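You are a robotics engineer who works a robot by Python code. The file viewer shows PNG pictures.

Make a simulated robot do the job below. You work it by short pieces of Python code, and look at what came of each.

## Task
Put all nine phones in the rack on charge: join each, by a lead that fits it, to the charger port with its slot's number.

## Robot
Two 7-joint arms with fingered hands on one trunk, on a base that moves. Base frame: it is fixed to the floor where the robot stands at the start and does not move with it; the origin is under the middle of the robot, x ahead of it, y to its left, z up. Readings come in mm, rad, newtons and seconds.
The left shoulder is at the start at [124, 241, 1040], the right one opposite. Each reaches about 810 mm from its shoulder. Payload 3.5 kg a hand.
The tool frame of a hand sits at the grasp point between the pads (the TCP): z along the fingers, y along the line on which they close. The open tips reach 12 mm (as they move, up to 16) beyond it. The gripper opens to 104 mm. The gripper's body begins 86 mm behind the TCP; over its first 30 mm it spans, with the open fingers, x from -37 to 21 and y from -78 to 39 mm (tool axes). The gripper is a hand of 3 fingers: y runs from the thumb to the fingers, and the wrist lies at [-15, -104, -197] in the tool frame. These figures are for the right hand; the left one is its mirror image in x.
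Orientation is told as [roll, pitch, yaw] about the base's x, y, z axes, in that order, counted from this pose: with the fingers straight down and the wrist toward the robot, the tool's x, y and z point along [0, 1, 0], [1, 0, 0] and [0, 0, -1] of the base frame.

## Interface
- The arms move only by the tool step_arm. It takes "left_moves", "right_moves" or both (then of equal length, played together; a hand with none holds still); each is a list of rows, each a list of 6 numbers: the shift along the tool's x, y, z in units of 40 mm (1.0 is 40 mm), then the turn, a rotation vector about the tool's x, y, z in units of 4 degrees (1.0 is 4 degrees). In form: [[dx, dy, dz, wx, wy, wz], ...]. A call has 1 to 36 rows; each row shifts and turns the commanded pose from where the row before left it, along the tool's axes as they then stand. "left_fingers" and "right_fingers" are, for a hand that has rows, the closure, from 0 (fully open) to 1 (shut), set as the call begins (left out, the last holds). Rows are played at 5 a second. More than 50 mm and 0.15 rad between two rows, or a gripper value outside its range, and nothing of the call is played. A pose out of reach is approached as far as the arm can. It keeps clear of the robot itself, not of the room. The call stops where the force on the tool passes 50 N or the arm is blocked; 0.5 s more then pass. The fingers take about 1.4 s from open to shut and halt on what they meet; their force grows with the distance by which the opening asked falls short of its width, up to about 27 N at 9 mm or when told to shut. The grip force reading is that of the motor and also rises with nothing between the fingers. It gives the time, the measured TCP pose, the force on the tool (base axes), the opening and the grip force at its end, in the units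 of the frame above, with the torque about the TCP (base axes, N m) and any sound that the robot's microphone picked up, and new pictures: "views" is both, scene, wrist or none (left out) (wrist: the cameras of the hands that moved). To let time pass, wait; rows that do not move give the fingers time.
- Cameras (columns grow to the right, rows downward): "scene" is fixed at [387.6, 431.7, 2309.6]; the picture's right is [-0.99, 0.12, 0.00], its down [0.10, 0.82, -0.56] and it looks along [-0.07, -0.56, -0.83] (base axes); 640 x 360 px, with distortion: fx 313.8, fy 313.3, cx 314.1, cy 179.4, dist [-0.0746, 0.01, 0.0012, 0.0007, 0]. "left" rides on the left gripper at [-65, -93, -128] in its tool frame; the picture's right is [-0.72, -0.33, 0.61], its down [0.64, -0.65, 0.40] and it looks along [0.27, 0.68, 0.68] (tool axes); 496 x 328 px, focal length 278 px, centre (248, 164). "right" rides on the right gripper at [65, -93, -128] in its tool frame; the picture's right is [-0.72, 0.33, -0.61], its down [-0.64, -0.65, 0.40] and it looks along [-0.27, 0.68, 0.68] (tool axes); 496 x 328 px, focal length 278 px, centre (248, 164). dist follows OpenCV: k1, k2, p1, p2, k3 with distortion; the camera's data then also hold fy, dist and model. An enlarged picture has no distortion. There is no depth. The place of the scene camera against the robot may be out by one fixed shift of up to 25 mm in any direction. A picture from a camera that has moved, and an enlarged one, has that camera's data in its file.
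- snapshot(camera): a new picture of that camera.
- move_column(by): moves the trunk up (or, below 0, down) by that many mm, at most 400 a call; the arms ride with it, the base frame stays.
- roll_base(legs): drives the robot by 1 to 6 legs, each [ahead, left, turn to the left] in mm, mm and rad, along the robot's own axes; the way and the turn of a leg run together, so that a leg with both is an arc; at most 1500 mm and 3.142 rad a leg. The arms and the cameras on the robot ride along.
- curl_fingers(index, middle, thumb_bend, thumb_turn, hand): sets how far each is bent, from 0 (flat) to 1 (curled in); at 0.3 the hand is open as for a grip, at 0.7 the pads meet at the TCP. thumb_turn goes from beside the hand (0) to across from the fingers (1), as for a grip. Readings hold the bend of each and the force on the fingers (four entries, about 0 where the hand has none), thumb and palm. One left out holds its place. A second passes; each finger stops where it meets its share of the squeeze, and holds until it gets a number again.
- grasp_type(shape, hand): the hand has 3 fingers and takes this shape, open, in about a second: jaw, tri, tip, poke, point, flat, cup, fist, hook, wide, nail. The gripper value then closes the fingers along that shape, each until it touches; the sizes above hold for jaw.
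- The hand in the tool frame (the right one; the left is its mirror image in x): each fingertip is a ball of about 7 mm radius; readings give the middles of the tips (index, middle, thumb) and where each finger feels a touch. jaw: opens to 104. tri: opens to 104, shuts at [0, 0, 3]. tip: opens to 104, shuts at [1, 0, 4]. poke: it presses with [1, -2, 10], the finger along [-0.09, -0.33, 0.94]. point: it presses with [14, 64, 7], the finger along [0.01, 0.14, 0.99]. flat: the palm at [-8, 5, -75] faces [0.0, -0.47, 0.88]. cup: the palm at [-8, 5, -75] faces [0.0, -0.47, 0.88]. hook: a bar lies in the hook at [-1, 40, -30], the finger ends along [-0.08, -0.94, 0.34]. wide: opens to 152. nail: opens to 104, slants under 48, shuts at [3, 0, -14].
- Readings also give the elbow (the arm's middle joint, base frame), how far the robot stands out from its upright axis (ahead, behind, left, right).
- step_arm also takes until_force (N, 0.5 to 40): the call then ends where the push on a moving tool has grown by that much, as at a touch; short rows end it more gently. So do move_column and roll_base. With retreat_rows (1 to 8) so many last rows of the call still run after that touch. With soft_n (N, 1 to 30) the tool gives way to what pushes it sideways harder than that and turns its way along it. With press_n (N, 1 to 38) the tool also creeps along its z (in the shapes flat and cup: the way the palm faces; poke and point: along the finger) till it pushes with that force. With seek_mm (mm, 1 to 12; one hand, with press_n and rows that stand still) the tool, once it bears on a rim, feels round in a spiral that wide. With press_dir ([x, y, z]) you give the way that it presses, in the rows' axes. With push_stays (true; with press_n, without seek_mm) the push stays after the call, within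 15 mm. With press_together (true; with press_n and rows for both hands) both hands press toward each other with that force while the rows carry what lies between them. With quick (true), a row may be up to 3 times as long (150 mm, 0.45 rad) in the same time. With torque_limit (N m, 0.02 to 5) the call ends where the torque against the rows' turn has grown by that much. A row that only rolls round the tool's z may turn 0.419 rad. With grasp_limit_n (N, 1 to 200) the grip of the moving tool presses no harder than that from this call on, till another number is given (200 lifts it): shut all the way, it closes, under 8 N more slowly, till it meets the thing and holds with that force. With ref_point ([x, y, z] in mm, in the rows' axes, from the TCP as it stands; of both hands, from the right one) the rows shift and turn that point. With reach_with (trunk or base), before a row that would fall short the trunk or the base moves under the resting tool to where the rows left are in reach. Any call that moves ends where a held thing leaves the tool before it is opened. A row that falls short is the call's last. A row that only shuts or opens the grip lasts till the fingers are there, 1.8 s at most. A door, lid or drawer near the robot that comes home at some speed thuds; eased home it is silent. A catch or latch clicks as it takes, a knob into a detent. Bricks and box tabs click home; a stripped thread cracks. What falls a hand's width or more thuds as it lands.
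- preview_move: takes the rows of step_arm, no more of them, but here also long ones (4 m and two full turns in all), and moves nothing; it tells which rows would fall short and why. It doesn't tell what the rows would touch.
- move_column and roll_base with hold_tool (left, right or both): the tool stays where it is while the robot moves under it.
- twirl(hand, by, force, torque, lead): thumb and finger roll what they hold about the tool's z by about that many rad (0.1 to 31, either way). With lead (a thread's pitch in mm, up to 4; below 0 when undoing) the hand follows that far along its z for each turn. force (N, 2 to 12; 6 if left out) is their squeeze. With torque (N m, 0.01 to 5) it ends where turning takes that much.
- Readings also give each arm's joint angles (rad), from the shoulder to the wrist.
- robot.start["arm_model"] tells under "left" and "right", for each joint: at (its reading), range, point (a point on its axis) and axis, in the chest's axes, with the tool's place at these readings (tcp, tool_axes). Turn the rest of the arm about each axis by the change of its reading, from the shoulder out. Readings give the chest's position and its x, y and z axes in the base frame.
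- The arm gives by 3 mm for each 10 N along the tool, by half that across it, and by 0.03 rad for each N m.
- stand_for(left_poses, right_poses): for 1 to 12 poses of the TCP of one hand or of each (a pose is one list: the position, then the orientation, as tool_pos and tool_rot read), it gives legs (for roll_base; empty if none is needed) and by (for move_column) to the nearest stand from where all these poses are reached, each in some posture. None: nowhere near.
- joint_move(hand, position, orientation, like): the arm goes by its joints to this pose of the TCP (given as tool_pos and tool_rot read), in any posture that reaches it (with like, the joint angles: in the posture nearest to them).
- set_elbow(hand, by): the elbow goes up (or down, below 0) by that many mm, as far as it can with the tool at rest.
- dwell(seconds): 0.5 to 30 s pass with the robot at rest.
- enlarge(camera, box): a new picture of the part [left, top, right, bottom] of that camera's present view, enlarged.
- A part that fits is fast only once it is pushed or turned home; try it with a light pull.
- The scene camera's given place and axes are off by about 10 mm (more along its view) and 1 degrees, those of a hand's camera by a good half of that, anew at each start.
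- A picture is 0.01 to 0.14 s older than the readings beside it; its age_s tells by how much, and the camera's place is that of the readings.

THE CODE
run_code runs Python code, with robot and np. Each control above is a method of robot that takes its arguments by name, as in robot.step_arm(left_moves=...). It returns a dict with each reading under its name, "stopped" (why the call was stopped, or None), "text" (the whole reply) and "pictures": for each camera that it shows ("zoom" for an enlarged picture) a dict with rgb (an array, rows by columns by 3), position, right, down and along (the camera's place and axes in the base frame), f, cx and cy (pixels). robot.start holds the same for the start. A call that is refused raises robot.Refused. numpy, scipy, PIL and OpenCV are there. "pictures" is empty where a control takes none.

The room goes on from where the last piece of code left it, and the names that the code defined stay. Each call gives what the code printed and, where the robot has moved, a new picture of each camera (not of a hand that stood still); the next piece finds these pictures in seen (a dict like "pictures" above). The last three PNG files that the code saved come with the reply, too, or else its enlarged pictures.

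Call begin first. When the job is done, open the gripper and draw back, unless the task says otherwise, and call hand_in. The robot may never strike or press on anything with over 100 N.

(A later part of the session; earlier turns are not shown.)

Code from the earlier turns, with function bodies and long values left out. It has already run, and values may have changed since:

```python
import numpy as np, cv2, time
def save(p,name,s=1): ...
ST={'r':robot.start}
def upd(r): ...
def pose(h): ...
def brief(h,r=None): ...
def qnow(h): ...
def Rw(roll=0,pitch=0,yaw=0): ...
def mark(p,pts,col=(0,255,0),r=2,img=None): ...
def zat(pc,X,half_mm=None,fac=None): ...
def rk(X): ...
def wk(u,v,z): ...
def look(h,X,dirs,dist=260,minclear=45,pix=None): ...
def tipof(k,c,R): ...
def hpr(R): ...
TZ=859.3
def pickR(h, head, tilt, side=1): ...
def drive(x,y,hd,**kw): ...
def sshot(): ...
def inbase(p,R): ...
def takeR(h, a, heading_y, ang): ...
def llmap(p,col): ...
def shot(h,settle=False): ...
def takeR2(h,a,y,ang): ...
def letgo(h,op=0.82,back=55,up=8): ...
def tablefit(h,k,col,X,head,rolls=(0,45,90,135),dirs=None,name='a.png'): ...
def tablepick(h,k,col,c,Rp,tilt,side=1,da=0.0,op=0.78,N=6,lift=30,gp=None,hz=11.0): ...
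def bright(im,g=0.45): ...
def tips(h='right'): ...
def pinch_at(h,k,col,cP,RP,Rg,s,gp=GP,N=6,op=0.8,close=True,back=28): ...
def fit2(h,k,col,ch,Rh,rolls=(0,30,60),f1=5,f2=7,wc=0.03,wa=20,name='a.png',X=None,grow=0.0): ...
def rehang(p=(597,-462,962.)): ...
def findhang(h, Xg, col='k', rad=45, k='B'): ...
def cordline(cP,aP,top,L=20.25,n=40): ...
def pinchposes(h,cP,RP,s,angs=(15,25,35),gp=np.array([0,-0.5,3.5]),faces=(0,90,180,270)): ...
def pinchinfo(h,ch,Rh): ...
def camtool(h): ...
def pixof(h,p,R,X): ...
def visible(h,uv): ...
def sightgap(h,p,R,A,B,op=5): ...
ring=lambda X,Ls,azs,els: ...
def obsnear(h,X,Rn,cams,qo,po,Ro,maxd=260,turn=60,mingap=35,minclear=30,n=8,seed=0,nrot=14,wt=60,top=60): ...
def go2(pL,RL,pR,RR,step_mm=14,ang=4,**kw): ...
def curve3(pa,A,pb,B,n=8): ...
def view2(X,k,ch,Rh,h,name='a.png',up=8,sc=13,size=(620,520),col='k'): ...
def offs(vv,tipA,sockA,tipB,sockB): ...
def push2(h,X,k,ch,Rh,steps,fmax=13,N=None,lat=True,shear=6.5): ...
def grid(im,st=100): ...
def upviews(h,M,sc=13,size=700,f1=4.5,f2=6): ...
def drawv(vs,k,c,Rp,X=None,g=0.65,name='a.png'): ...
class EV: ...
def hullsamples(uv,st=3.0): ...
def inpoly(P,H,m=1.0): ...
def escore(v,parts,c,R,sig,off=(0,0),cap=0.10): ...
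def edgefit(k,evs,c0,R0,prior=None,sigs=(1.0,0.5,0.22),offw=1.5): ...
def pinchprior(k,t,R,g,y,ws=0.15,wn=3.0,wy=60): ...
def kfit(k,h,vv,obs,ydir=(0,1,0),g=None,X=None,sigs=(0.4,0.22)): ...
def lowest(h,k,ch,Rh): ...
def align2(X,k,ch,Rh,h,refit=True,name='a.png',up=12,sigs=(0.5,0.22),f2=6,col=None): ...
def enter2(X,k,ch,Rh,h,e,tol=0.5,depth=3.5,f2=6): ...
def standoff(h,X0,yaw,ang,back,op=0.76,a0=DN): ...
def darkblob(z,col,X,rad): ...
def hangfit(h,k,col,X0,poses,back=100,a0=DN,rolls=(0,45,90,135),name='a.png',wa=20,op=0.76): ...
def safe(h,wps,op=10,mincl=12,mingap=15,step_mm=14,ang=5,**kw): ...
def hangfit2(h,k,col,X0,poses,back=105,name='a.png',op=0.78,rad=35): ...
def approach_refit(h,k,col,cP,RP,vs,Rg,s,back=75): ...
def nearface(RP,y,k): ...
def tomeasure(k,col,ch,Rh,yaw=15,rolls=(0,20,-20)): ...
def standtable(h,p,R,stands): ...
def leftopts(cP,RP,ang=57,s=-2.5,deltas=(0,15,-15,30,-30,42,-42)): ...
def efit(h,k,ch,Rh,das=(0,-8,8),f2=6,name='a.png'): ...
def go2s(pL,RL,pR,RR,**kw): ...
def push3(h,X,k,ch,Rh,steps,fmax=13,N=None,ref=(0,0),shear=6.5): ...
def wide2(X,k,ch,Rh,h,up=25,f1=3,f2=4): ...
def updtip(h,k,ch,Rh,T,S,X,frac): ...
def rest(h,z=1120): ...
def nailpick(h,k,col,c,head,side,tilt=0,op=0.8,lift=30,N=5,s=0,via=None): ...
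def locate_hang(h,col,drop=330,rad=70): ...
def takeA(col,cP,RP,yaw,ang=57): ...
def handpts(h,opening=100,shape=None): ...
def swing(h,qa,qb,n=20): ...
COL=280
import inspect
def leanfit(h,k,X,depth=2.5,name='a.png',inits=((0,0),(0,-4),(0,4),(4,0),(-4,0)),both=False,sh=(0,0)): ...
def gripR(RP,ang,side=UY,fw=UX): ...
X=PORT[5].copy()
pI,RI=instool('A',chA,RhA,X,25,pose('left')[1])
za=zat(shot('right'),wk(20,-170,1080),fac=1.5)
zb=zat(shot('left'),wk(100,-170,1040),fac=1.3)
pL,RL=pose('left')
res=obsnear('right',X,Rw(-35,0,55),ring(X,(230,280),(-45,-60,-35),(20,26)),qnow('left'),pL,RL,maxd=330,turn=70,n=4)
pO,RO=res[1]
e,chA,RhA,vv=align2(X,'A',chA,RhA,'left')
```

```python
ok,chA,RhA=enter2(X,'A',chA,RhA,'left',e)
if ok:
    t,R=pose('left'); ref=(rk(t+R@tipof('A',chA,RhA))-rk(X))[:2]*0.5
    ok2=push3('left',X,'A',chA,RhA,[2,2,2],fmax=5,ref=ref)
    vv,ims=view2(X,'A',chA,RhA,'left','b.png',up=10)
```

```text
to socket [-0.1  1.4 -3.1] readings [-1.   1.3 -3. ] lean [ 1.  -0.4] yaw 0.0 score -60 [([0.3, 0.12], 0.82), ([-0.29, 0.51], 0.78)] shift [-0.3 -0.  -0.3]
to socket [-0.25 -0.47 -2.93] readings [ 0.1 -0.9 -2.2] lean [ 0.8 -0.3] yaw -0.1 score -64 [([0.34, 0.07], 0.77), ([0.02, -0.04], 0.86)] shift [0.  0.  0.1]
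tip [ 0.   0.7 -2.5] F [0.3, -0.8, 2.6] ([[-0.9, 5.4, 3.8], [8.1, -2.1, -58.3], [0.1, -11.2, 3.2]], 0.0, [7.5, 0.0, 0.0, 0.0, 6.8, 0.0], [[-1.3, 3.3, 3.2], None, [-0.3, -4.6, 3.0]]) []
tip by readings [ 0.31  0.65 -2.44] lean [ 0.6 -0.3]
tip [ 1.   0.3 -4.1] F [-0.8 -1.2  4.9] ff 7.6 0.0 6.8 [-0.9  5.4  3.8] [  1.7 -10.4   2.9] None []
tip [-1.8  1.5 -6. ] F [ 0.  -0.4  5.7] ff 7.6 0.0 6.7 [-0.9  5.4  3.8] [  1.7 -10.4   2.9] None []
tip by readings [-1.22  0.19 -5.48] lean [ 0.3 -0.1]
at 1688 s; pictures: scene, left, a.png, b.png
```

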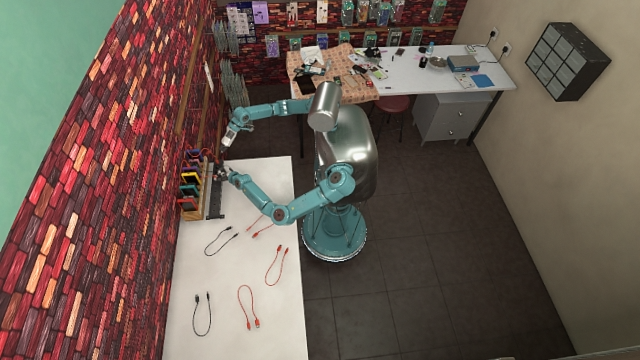

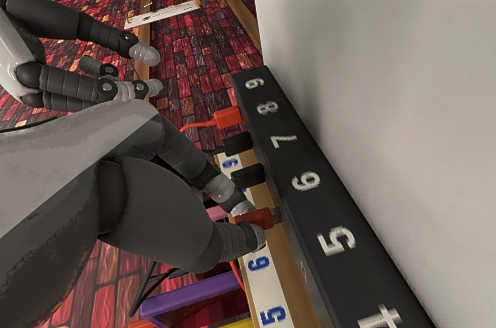

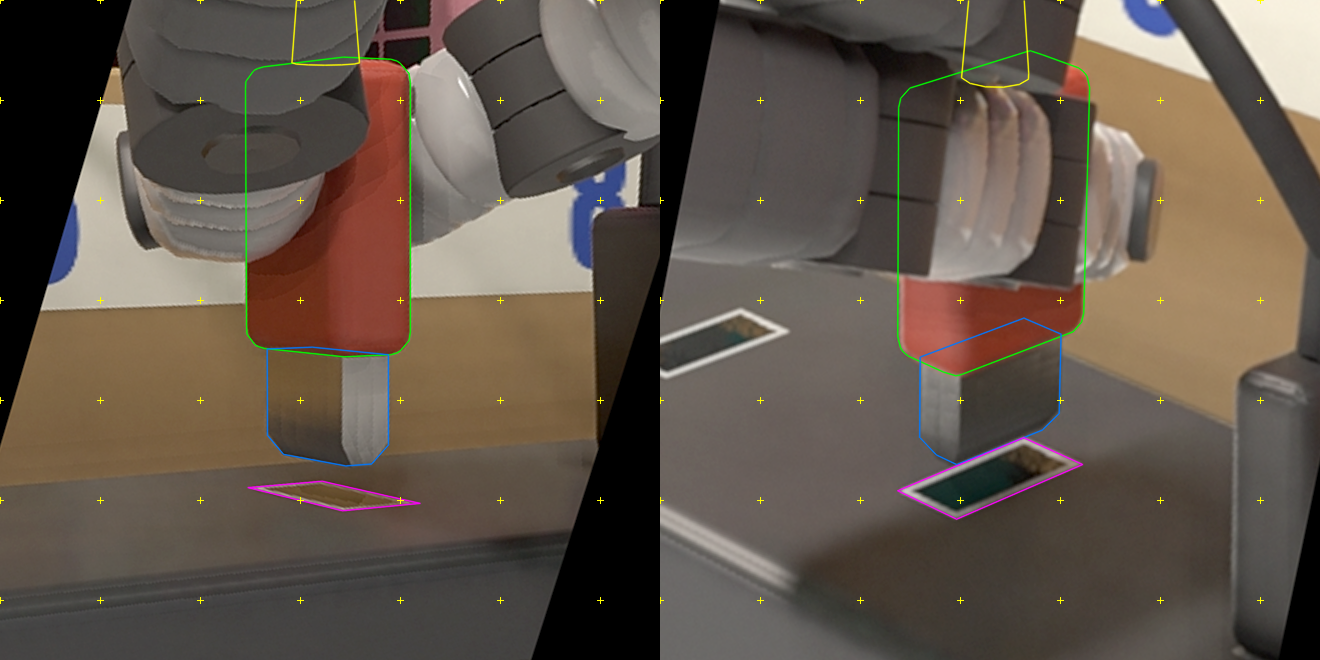

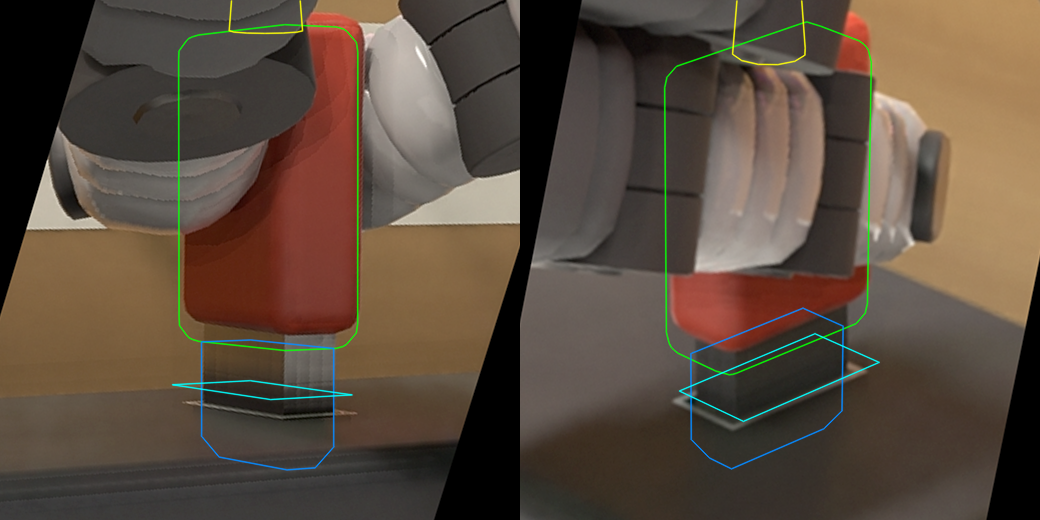

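```python
ok2=push3('left',X,'A',chA,RhA,[2,2,2,2,1.5,1.5,1.5,1.5],fmax=11,N=11,ref=(-0.3,0.3))
vv,ims=view2(X,'A',chA,RhA,'left','b.png',up=10)
```

```text
tip [ 0.3 -1.7 -5.9] F [ 0.2 -1.2  7. ] ff 12.1 0.0 11.1 [-3.1  7.1  5.3] [ 0.9 -9.1  3.2] None []
tip [ 0.3 -1.6 -6.3] F [ 0.1 -2.2  8. ] ff 12.1 0.0 10.8 [-3.1  7.1  5.3] [ 0.9 -9.1  3.2] None []
tip [-0.7 -1.  -6.1] F [-0.3 -1.4  8.6] ff 12.3 0.1 11.4 [-3.1  7.1  5.3] [ 0.7 -9.   3.7] None []
tip [ -1.3   0.9 -11.2] F [ 0.8 -2.8  7.8] ff 12.8 0.1 11.5 [-3.1  7.1  5.3] [ 0.7 -9.   3.7] None ['heard: snap']
tip by readings [ -0.15   1.02 -10.33] lean [ 0.2 -0. ]
at 1690 s; pictures: scene, left, b.png
```

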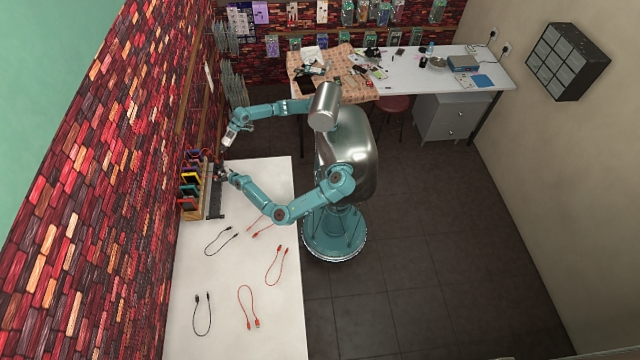

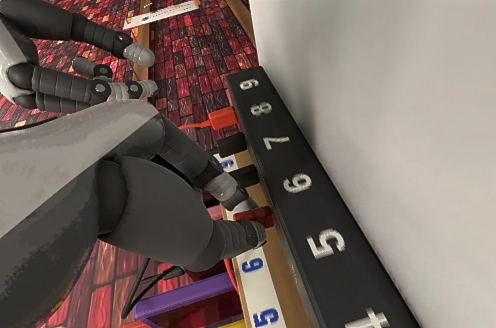

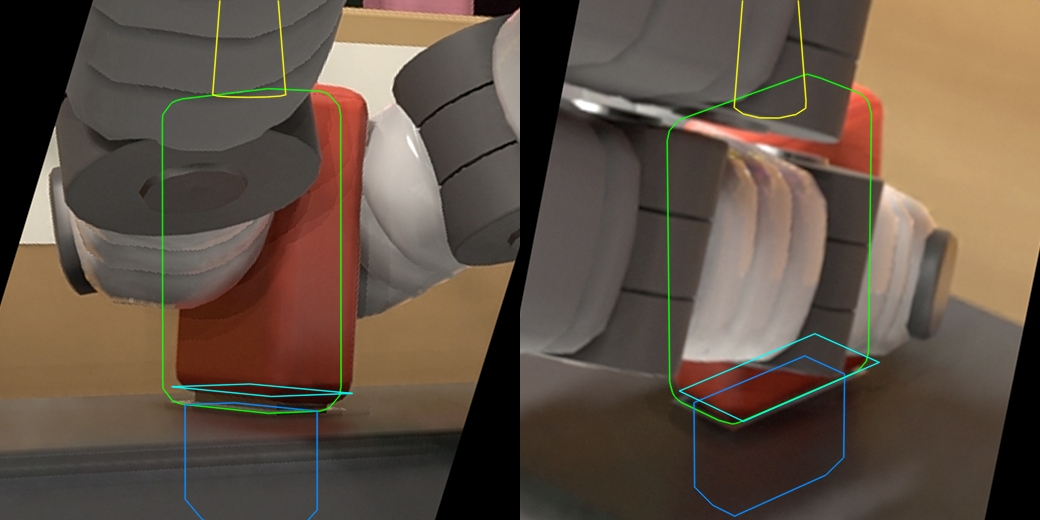

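```python
r=letgo('left',op=0.85,back=60,up=8)
t,R=pose('left'); r=safe('left',[(t+np.array([-60,50,50]),R)],op=20); brief('left')
za=zat(shot('right'),wk(40,-190,960),fac=1.8); zb=zat(shot('left'),wk(50,-170,980),fac=1.4)
save(np.hstack([bright(za['rgb'],0.8),bright(zb['rgb'],0.8)]),'a.png',1.4)
```

```text
unload [-0.3, -1.1, 1.2]
left t 1695.9 pos [ 724.9 -584.4  950.4] rpy [ 60.3  -5.3 -91.2] F [-0.2 -0.5  0.1] w 14.7 gf 0.1 stop None
left t 1697.7 pos [ 664.6 -534.4 1001.4] rpy [ 60.3  -5.3 -91.2] F [-0.4  0.2 -0.4] w 14.7 gf 0.0 stop None
at 1698 s; pictures: scene, left, a.png
```

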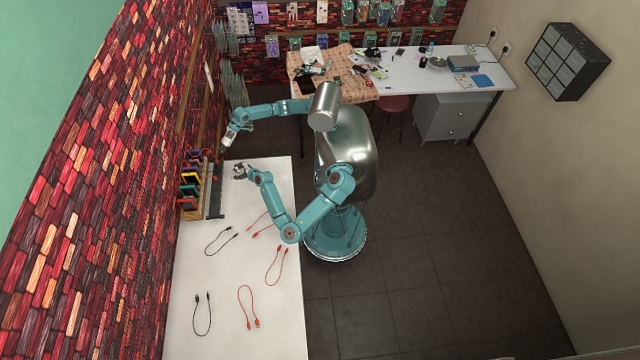

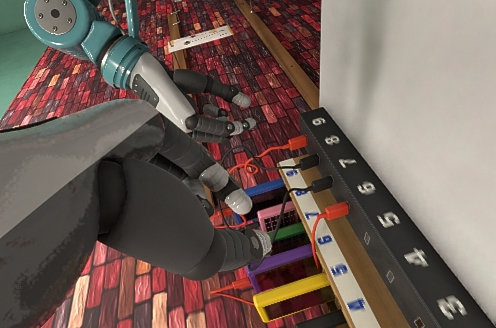

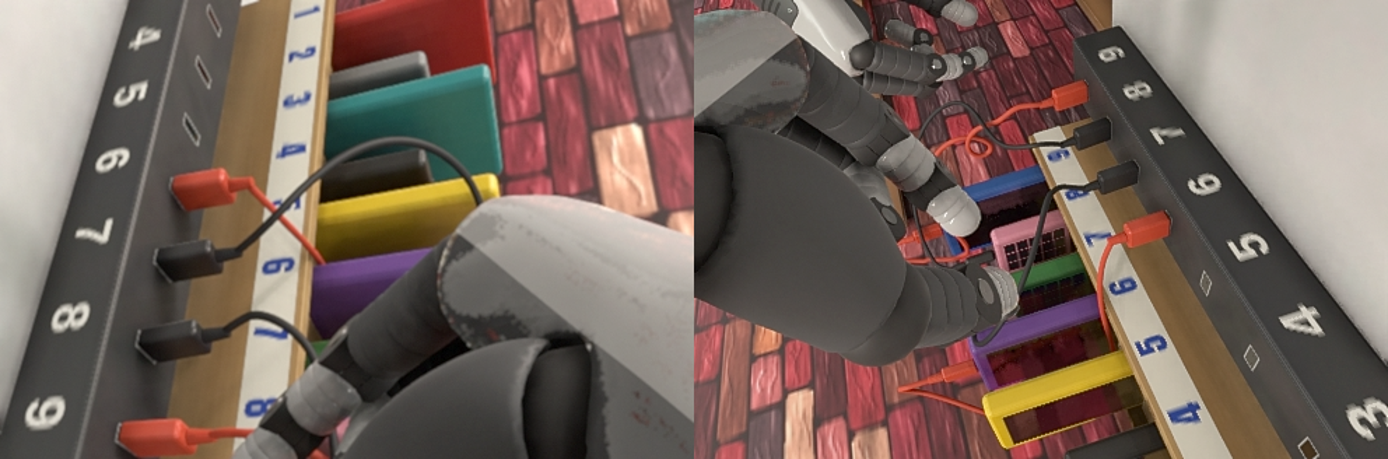

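```python
t,R=pose('right'); r=safe('right',[(t+np.array([-110,-40,110]),R)],op=20,step_mm=20)
rest('left'); rest('right'); brief('left'); brief('right')
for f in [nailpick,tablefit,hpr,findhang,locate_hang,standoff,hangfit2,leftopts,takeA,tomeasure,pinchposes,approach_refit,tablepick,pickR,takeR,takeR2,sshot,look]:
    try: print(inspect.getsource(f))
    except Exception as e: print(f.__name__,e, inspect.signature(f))
```

```text
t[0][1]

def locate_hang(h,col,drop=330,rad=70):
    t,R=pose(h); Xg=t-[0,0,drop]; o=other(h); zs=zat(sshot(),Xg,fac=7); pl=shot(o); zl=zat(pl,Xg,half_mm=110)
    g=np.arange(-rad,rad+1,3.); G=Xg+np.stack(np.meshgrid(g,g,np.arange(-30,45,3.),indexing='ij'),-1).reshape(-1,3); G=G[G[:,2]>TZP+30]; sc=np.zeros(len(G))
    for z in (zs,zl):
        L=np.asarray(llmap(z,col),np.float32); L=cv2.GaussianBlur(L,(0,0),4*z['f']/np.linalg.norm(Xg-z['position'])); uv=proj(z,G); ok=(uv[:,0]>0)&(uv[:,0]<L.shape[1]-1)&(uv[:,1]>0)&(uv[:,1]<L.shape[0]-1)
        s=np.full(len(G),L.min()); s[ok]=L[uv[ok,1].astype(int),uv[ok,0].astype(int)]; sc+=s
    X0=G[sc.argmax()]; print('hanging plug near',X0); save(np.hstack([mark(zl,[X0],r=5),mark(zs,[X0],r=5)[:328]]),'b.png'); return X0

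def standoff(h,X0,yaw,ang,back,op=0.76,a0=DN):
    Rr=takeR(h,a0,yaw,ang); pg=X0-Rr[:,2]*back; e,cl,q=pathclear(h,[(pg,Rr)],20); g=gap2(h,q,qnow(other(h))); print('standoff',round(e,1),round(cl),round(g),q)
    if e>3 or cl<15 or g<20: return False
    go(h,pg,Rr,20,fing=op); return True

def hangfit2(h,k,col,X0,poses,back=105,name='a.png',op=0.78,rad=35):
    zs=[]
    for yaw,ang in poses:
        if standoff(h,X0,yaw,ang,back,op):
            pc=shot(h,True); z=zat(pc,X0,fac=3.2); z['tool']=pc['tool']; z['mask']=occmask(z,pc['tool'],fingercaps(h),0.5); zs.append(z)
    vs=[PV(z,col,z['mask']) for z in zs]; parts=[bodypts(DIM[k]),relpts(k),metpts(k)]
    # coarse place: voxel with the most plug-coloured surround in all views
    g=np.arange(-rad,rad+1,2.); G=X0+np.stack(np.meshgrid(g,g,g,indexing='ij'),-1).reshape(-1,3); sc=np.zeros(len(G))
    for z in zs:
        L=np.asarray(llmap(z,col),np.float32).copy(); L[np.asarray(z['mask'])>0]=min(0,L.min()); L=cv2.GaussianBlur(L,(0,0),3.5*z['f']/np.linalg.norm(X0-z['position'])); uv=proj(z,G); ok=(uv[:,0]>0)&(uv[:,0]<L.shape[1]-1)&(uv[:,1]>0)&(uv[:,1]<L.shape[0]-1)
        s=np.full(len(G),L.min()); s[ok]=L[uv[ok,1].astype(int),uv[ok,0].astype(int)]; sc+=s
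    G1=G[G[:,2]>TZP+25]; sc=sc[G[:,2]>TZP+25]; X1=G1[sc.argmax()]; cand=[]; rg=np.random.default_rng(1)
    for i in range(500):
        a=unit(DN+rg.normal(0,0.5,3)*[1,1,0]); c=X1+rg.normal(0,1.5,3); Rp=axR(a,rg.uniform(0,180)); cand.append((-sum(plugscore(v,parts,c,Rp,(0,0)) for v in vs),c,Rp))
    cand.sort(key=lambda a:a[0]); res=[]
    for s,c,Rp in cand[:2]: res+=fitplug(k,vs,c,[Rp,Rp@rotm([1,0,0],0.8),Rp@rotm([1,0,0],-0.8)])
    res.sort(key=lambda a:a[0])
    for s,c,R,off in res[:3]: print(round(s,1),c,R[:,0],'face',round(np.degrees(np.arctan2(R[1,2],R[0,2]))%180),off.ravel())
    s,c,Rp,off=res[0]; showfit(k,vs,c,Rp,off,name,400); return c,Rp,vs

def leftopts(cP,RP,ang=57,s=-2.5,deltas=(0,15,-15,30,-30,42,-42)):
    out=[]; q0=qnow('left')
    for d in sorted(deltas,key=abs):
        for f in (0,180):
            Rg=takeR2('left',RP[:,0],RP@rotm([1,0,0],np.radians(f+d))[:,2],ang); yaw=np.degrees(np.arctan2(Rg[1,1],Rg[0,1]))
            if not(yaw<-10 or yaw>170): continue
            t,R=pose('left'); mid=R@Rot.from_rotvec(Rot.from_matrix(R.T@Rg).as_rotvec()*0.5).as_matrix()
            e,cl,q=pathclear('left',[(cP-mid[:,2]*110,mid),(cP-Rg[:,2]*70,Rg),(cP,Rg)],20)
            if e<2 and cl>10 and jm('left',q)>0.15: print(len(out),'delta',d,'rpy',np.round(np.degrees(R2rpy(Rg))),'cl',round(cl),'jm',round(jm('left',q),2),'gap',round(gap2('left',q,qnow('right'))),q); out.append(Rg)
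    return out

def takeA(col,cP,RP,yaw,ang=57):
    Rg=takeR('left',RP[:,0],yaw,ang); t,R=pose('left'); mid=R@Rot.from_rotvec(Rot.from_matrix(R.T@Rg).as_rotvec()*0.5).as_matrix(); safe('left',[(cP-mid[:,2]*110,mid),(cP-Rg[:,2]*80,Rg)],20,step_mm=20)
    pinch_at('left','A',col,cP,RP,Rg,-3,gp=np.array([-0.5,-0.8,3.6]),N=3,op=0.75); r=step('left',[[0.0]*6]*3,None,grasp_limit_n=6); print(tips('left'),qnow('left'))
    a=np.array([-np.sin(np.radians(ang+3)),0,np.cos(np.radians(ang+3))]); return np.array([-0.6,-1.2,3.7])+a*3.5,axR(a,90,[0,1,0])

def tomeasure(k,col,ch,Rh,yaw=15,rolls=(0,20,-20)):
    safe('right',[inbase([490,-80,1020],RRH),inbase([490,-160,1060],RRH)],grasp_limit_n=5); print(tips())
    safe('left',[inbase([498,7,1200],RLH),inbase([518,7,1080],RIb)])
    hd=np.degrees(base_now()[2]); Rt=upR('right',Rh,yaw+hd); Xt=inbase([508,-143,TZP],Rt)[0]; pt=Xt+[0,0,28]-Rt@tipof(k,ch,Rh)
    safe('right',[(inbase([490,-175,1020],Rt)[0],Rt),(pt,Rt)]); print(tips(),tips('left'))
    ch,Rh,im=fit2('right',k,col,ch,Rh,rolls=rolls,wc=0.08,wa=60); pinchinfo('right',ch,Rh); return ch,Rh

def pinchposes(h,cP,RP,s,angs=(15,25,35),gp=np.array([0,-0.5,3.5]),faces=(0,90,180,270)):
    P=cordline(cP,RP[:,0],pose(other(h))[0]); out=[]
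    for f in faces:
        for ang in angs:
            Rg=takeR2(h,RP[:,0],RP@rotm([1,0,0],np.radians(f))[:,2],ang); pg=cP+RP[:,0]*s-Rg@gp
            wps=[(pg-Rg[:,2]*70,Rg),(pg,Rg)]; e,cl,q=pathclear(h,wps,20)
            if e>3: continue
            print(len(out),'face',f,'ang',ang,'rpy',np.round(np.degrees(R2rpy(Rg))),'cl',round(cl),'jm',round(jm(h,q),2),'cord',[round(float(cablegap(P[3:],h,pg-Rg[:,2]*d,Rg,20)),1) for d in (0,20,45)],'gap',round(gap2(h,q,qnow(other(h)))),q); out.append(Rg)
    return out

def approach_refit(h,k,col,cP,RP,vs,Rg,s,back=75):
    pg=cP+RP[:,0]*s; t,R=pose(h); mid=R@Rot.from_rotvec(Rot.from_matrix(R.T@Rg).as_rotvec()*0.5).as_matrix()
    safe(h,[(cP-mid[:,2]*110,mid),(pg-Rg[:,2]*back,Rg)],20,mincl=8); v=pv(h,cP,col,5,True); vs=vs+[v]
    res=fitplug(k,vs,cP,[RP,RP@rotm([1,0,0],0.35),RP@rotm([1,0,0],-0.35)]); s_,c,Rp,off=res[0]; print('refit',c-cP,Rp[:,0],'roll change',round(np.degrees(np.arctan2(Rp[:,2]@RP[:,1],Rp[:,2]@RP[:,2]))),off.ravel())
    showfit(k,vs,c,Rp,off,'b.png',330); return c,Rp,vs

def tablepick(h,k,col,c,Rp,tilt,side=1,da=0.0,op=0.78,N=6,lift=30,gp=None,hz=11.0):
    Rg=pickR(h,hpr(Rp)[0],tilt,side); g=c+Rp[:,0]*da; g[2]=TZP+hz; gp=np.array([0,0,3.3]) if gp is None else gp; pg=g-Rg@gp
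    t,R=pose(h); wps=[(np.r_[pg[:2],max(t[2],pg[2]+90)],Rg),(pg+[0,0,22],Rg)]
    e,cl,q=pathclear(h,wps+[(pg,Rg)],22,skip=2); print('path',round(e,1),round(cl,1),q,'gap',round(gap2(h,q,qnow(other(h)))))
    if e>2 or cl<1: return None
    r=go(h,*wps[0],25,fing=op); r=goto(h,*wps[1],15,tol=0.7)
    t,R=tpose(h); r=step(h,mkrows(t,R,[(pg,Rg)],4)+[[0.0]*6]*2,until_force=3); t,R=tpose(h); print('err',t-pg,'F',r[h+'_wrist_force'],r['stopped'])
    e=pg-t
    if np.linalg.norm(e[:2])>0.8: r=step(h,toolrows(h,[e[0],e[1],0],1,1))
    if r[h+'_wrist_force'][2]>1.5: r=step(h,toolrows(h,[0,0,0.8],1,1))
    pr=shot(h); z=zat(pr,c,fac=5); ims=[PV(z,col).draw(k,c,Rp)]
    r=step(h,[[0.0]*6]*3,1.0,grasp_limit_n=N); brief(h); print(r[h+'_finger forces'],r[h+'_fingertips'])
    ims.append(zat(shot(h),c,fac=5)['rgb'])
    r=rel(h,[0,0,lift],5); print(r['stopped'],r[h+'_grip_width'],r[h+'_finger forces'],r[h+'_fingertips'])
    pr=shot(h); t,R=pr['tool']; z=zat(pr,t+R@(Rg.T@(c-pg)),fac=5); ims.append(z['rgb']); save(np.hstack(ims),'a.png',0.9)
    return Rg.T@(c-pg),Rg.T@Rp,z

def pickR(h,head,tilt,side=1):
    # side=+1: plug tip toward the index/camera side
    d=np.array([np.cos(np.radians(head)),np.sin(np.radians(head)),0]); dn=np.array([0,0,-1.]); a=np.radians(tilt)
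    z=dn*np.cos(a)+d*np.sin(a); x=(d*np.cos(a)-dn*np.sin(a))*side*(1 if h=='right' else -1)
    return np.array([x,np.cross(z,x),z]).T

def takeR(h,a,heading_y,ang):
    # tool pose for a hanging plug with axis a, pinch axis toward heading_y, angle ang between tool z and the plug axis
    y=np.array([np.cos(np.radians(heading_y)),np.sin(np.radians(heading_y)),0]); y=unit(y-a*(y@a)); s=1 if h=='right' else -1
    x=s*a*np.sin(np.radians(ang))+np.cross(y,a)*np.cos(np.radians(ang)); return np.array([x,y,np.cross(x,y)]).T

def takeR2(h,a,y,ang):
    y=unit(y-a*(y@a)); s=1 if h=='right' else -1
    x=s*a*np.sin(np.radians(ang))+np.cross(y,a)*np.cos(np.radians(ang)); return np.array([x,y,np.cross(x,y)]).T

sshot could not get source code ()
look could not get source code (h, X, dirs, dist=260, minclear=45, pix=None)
at 1705 s; pictures: scene, right, left
```

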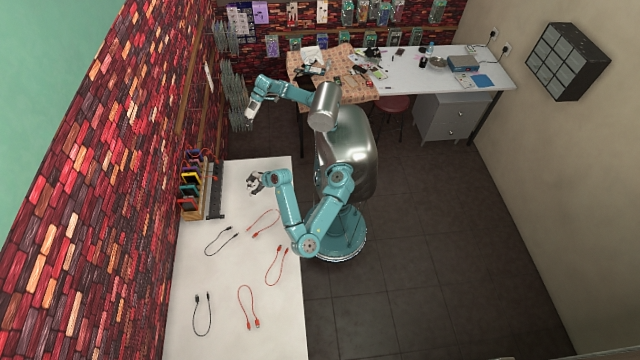

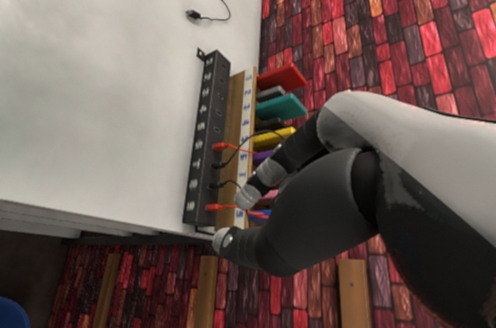

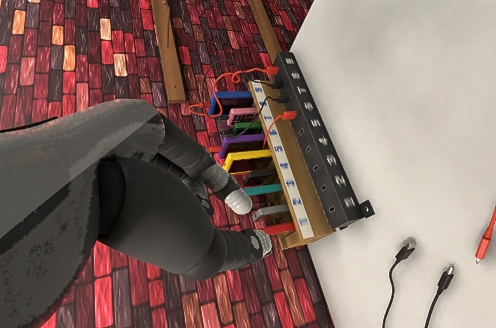

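```python
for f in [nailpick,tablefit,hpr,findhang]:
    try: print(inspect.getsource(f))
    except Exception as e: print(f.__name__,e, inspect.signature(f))
z=zat(sshot(),np.array([620,-120,TZ]),fac=3.2); pts=[np.array([x,y,TZ+4.]) for x,y in [(580,-257),(615,-290),(470,-172),(436,-155),(711,-307),(698,-268),(843,20),(797,15)]]
save(mark(z,pts,r=3),'a.png',1.8)
```

```text
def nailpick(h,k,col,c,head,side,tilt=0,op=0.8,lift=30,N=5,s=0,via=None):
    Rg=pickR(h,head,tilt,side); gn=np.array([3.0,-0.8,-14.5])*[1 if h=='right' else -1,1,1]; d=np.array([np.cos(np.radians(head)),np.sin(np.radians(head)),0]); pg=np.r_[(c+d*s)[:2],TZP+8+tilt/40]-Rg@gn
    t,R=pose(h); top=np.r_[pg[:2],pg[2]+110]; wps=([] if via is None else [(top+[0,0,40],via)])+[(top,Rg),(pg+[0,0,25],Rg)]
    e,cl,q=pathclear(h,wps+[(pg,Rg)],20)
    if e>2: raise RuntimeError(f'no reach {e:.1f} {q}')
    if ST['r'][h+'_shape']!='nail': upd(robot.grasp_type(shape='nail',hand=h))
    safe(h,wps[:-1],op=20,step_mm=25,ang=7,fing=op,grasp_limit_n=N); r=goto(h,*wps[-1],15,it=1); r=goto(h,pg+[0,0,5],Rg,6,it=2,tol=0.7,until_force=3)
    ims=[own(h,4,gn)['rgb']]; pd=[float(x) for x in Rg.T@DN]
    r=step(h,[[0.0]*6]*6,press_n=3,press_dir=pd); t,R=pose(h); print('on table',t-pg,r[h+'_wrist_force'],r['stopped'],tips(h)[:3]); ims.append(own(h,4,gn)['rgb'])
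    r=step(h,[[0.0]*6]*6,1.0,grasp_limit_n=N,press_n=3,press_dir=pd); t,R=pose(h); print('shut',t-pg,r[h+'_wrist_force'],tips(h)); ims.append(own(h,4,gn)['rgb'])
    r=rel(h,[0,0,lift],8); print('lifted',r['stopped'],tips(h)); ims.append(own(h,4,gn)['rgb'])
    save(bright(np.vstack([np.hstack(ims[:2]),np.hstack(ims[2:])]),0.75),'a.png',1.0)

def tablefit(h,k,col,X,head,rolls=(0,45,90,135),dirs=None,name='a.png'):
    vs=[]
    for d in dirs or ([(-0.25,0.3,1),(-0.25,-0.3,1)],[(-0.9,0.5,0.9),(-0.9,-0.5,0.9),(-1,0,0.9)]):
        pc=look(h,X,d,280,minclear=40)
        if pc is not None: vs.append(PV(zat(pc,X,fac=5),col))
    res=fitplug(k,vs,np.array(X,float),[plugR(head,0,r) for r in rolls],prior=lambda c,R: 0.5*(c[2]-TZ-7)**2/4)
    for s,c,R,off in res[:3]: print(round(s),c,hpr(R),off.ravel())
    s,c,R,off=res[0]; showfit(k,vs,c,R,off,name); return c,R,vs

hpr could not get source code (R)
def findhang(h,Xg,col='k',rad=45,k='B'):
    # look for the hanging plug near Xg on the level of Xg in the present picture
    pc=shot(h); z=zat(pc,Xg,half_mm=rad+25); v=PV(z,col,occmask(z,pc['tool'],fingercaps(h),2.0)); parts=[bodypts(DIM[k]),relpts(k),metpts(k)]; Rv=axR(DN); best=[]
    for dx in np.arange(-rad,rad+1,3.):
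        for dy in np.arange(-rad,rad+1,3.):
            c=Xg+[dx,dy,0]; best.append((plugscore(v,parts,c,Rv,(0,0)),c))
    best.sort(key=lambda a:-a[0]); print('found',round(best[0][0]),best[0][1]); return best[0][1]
at 1705 s; pictures: a.png
```

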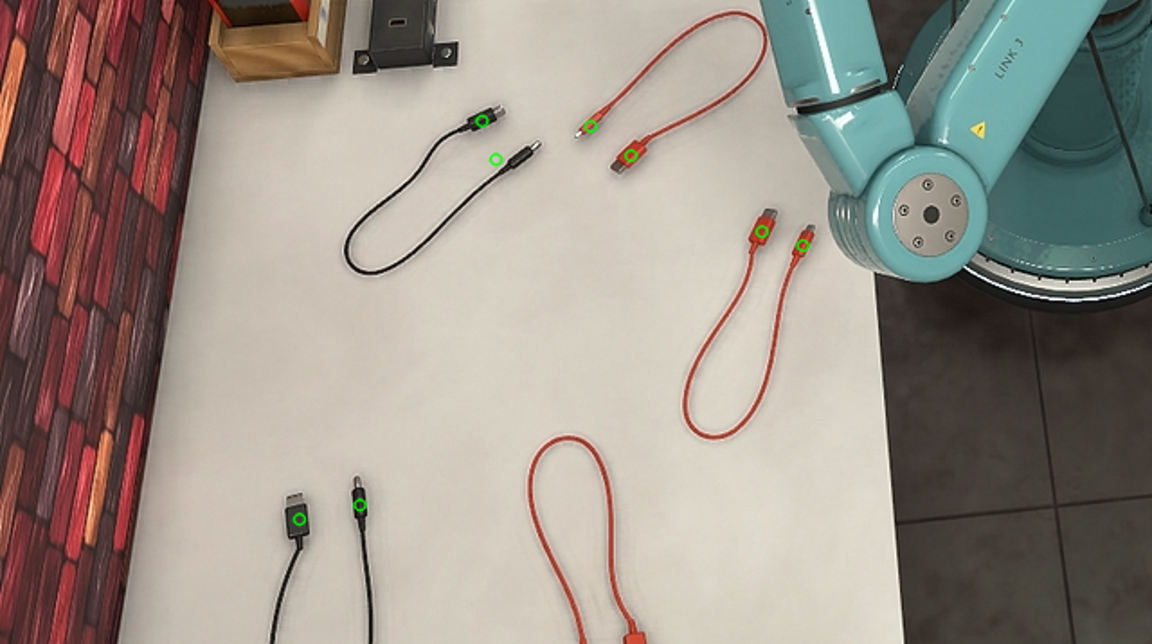

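```python
drive(102,70,-0.2); print(COL, ST['r']['chest position'])
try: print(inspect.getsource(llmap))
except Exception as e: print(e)
c,Rp,vs=tablefit('right','C','r',np.array([616,-290,TZ+6.]),48,rolls=(0,45,90,135)); brief('right'); print(qnow('right'))
```

```text
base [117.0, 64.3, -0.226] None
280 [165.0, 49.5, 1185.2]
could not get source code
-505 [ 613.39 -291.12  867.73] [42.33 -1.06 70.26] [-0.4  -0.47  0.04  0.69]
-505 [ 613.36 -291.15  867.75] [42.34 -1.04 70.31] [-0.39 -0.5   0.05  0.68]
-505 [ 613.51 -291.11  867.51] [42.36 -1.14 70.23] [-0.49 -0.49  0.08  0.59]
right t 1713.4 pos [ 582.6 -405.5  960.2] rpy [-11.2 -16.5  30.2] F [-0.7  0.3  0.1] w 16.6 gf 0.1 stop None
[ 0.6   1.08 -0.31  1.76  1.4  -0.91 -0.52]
at 1713 s; pictures: scene, right, left, a.png
```

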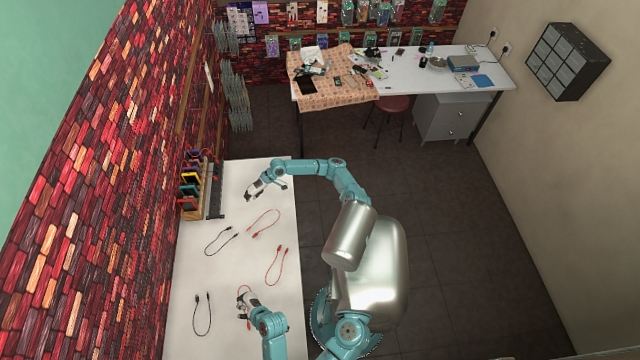

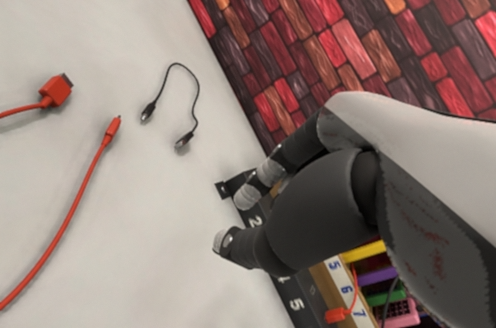

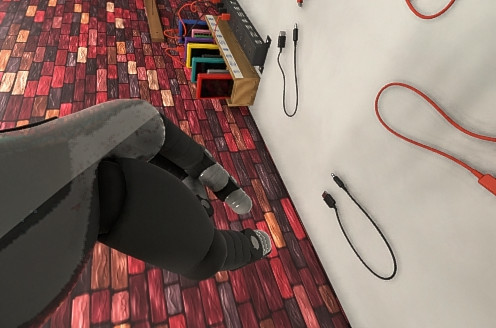

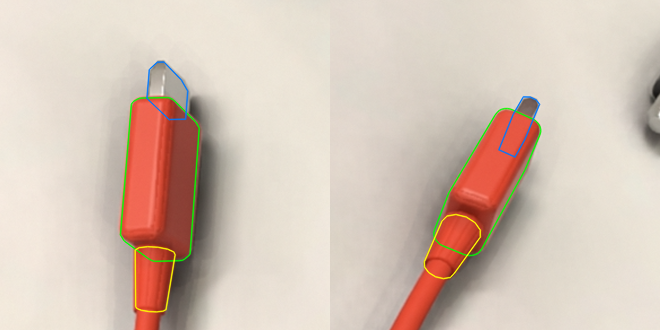

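```python
cT,RT=c.copy(),Rp.copy()
r=upd(robot.roll_base(legs=[[-14.0,0.0,0.0]])); print(r['robot x, y, heading'])
nailpick('right','C','r',cT,hpr(RT)[0],1,tilt=30,s=-2,via=Rw(10,0,-20)); brief('right'); print(qnow('right'))
```

```text
[99.4, 62.7, -0.227]
on table [0.71 1.02 3.81] [1.0, -0.6, 2.7] None ([[1.9, 18.0, -12.8], [-8.8, -3.6, -47.4], [3.5, -19.2, -14.7]], 20.9, [0.1, 0.0, 0.0, 0.0, 2.8, 0.1])
shut [ 0.71 -0.18  1.11] [0.0, -2.0, 2.7] ([[4.1, 5.7, -12.1], [-8.6, -4.3, -56.7], [3.3, -11.8, -14.8]], 2.7, [4.9, 0.0, 0.0, 0.1, 4.3, 0.0], [[2.2, -0.2, -11.3], None, [2.4, -5.9, -14.8]])
lifted None ([[4.1, 5.7, -12.1], [-8.6, -4.3, -56.7], [2.6, -12.1, -15.8]], 2.1, [3.7, 0.0, 0.0, 0.0, 3.8, 0.0], [[3.2, 0.4, -12.8], None, [2.6, -5.9, -14.8]])
right t 1729.1 pos [ 616.3 -289.8  885.3] rpy [ 29.7  -0.2 -47.6] F [0.9 0.1 0. ] w 2.1 gf 5.1 stop None
[ 0.58  0.58 -0.46  1.89  0.3  -1.3   1.36]
at 1729 s; pictures: scene, right, left, a.png
```

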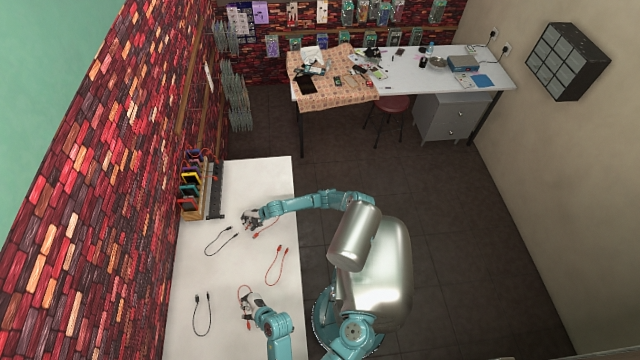

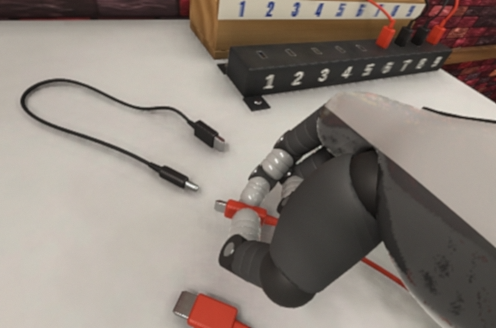

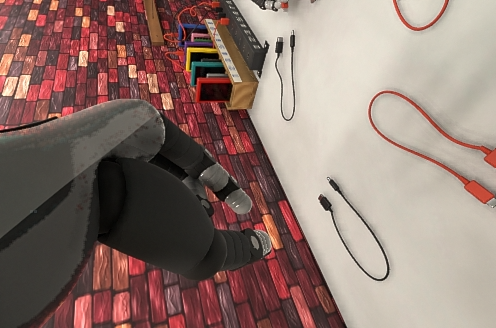

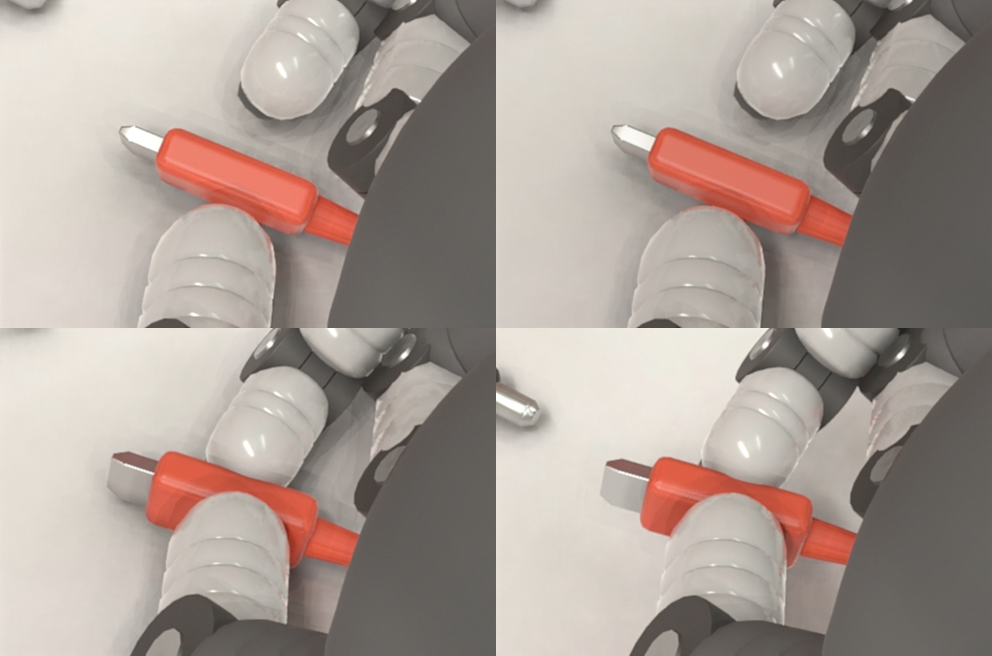

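```python
t,R=pose('right'); chC=R.T@(cT+[0,0,30]-t); print(chC)
r=safe('right',[(np.array([590,-285,1030.]),Rw(35,0,-35)),(np.array([575,-260,1170.]),Rw(45,-5,-10)),(np.array([572,-240,1280.]),Rw(52,-10,5))],op=10,step_mm=16,grasp_limit_n=6); brief('right'); print(tips('right'),qnow('right'))
drive(100,-240,0,hold_tool='right'); brief('right')
r=safe('right',[inbase([470,20,1280],Rw(58,-10,20))],op=10); brief('right'); print(tips('right'),qnow('right'))
X0=locate_hang('right','r')
```

```text
[  3.52  -0.94 -12.31]
right t 1735.0 pos [ 572.8 -239.7 1280.3] rpy [52.1 -9.9  5. ] F [ 1.   0.2 -0.4] w 1.7 gf 5.6 stop None
([[4.1, 5.7, -12.1], [-9.2, -3.0, -57.3], [2.3, -11.8, -14.9]], 1.7, [5.2, 0.1, 0.0, 0.0, 5.3, 0.0], [[2.0, 1.1, -12.1], None, [2.0, -5.7, -13.1]]) [ 1.39  0.58 -0.16  1.53  1.55 -1.62  0.67]
base [103.6, -243.2, 0.014] None
right t 1743.9 pos [ 574.3 -239.8 1277.7] rpy [52.2 -9.8  5. ] F [-0.3  0.8  0.1] w 1.7 gf 6.0 stop None
right t 1745.3 pos [ 570.6 -213.8 1280. ] rpy [ 58.  -10.1  20.7] F [ 0.   0.6 -0.5] w 1.7 gf 6.4 stop None
([[4.1, 5.7, -12.1], [-9.2, -3.0, -57.3], [2.3, -11.8, -14.9]], 1.7, [5.2, 0.0, 0.0, 0.0, 5.2, 0.0], [[1.7, 1.0, -12.3], None, [2.3, -6.2, -12.9]]) [ 1.36  0.26 -0.41  1.88  1.26 -1.41  1.16]
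hanging plug near [ 584.6 -283.8  941. ]
at 1746 s; pictures: scene, right, left, b.png
```

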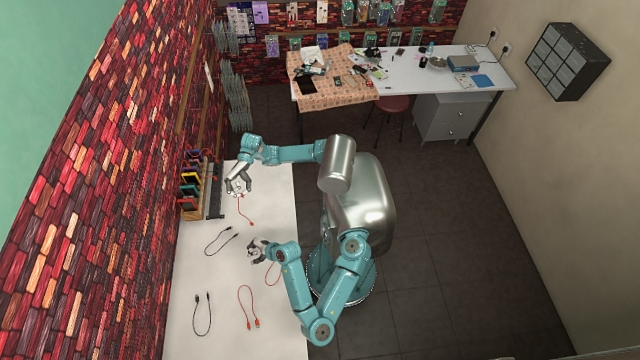

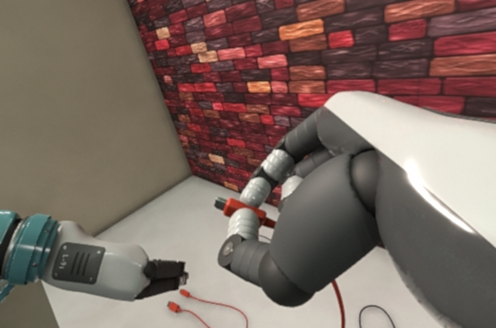

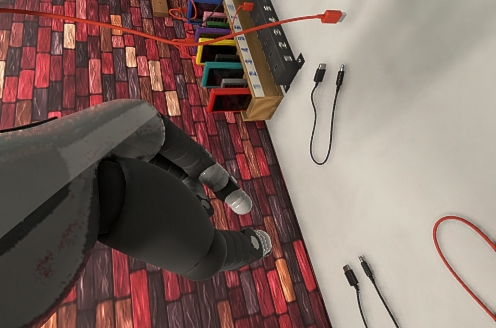

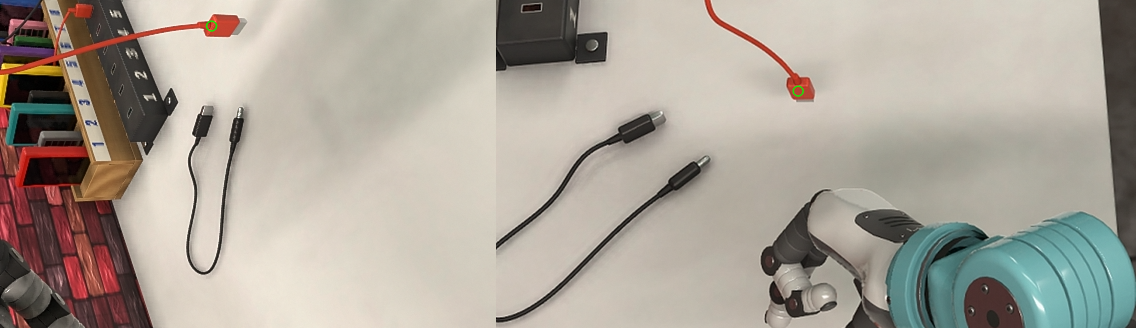

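```python
X0=X0+[0,-4,-6]
cP,RP,vs=hangfit2('left','A','r',X0,((-135,50),(-90,50)),rad=25); print(qnow('left'))
opts=leftopts(cP,RP)
```

```text
standoff 0.0 123 169 [ 1.03  0.67 -0.91  2.1   1.59 -1.02 -1.53]
standoff 0.0 69 152 [ 0.95  0.24 -1.14  2.38  0.28 -1.53 -0.33]
-713.4 [ 591.87 -273.64  928.06] [-0.01 -0.01 -1.  ] face 80 [-0.3   0.25  0.43  0.03]
-713.4 [ 591.92 -273.71  928.01] [-0.01 -0.01 -1.  ] face 80 [-0.3   0.24  0.44  0.11]
-713.3 [ 591.9  -273.7   928.01] [-0.01 -0.01 -1.  ] face 80 [-0.32  0.25  0.39  0.11]
[ 0.92  0.22 -1.13  2.39  0.26 -1.54 -0.36]
0 delta 0 rpy [  57.   -1. -100.] cl 58 jm 0.45 gap 206 [ 0.88  0.47 -1.14  2.06  0.41 -0.83 -0.66]
1 delta 15 rpy [  57.   -1. -115.] cl 57 jm 0.55 gap 211 [ 0.99  0.57 -1.19  1.97  0.94 -0.61 -1.12]
2 delta -15 rpy [ 57.  -1. -85.] cl 48 jm 0.43 gap 197 [ 0.85  0.35 -1.2   2.08  0.06 -1.09 -0.36]
3 delta 30 rpy [  57.   -1. -130.] cl 57 jm 0.71 gap 215 [ 1.05  0.57 -1.17  1.8   1.59 -0.66 -1.81]
4 delta -30 rpy [ 56.  -1. -70.] cl 42 jm 0.49 gap 181 [ 0.85  0.2  -1.25  2.03 -0.17 -1.36 -0.17]
5 delta 42 rpy [  57.   -1. -142.] cl 56 jm 0.83 gap 217 [ 1.05  0.5  -1.1   1.63  1.87 -0.9  -2.17]
6 delta -42 rpy [ 56.  -0. -58.] cl 35 jm 0.46 gap 158 [ 0.8   0.06 -1.23  1.93 -0.33 -1.54 -0.12]
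at 1754 s; pictures: scene, left, a.png
```

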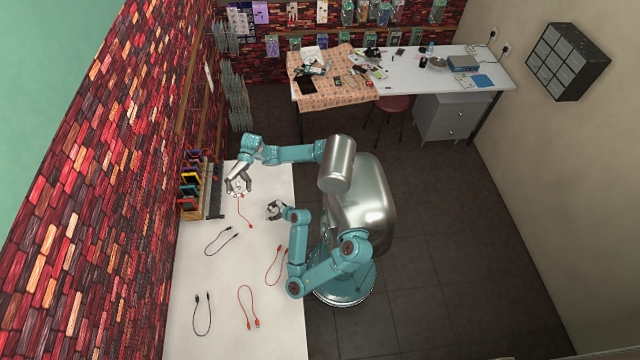

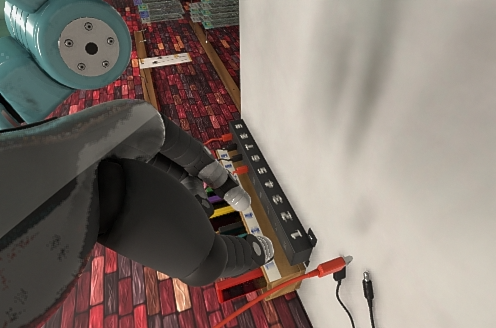

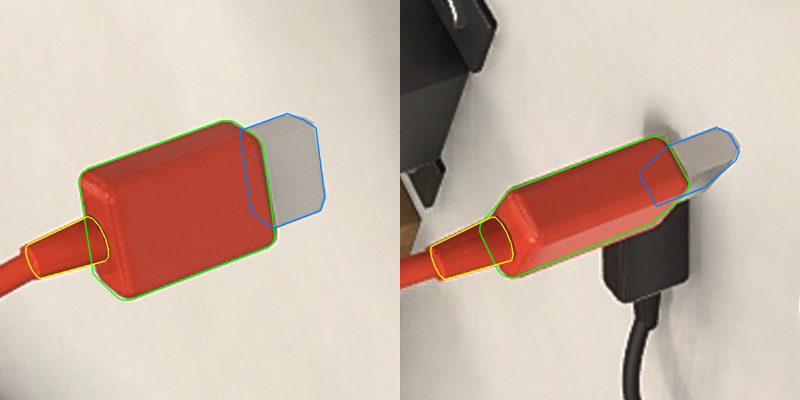

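```python
chA,RhA=takeA('r',cP,RP,-102); brief('left')
```

```text
tool err [-0.29  0.03  0.56] image off [-0.61  0.35] total [0.37 0.   0.33]
([[-1.2, 9.6, 6.0], [8.9, -3.5, -52.8], [0.6, -9.7, 3.5]], 0.1, [4.3, 0.0, 0.0, 0.0, 4.2, 0.0], [[-1.1, 4.1, 4.5], None, [-0.5, -4.3, 4.2]])
([[-1.2, 9.6, 6.0], [8.9, -3.5, -52.8], [0.6, -9.7, 3.5]], 0.1, [4.3, 0.0, 0.0, 0.0, 4.4, 0.1], [[-1.6, 4.3, 4.2], None, [0.1, -4.5, 4.2]])
([[-1.2, 9.6, 6.0], [8.8, -3.4, -57.9], [0.0, -8.2, 4.6]], 0.1, [7.0, 0.0, 0.0, 0.1, 6.9, 0.0], [[-1.6, 3.5, 4.9], None, [-1.2, -4.1, 3.9]]) [ 0.89  0.48 -1.14  2.08  0.46 -0.82 -0.69]
left t 1762.3 pos [ 587.5 -273.7  933.5] rpy [  56.7   -1.  -102.1] F [0.2 0.1 0.5] w 0.1 gf 5.8 stop None
at 1762 s; pictures: scene, left, a.png
```

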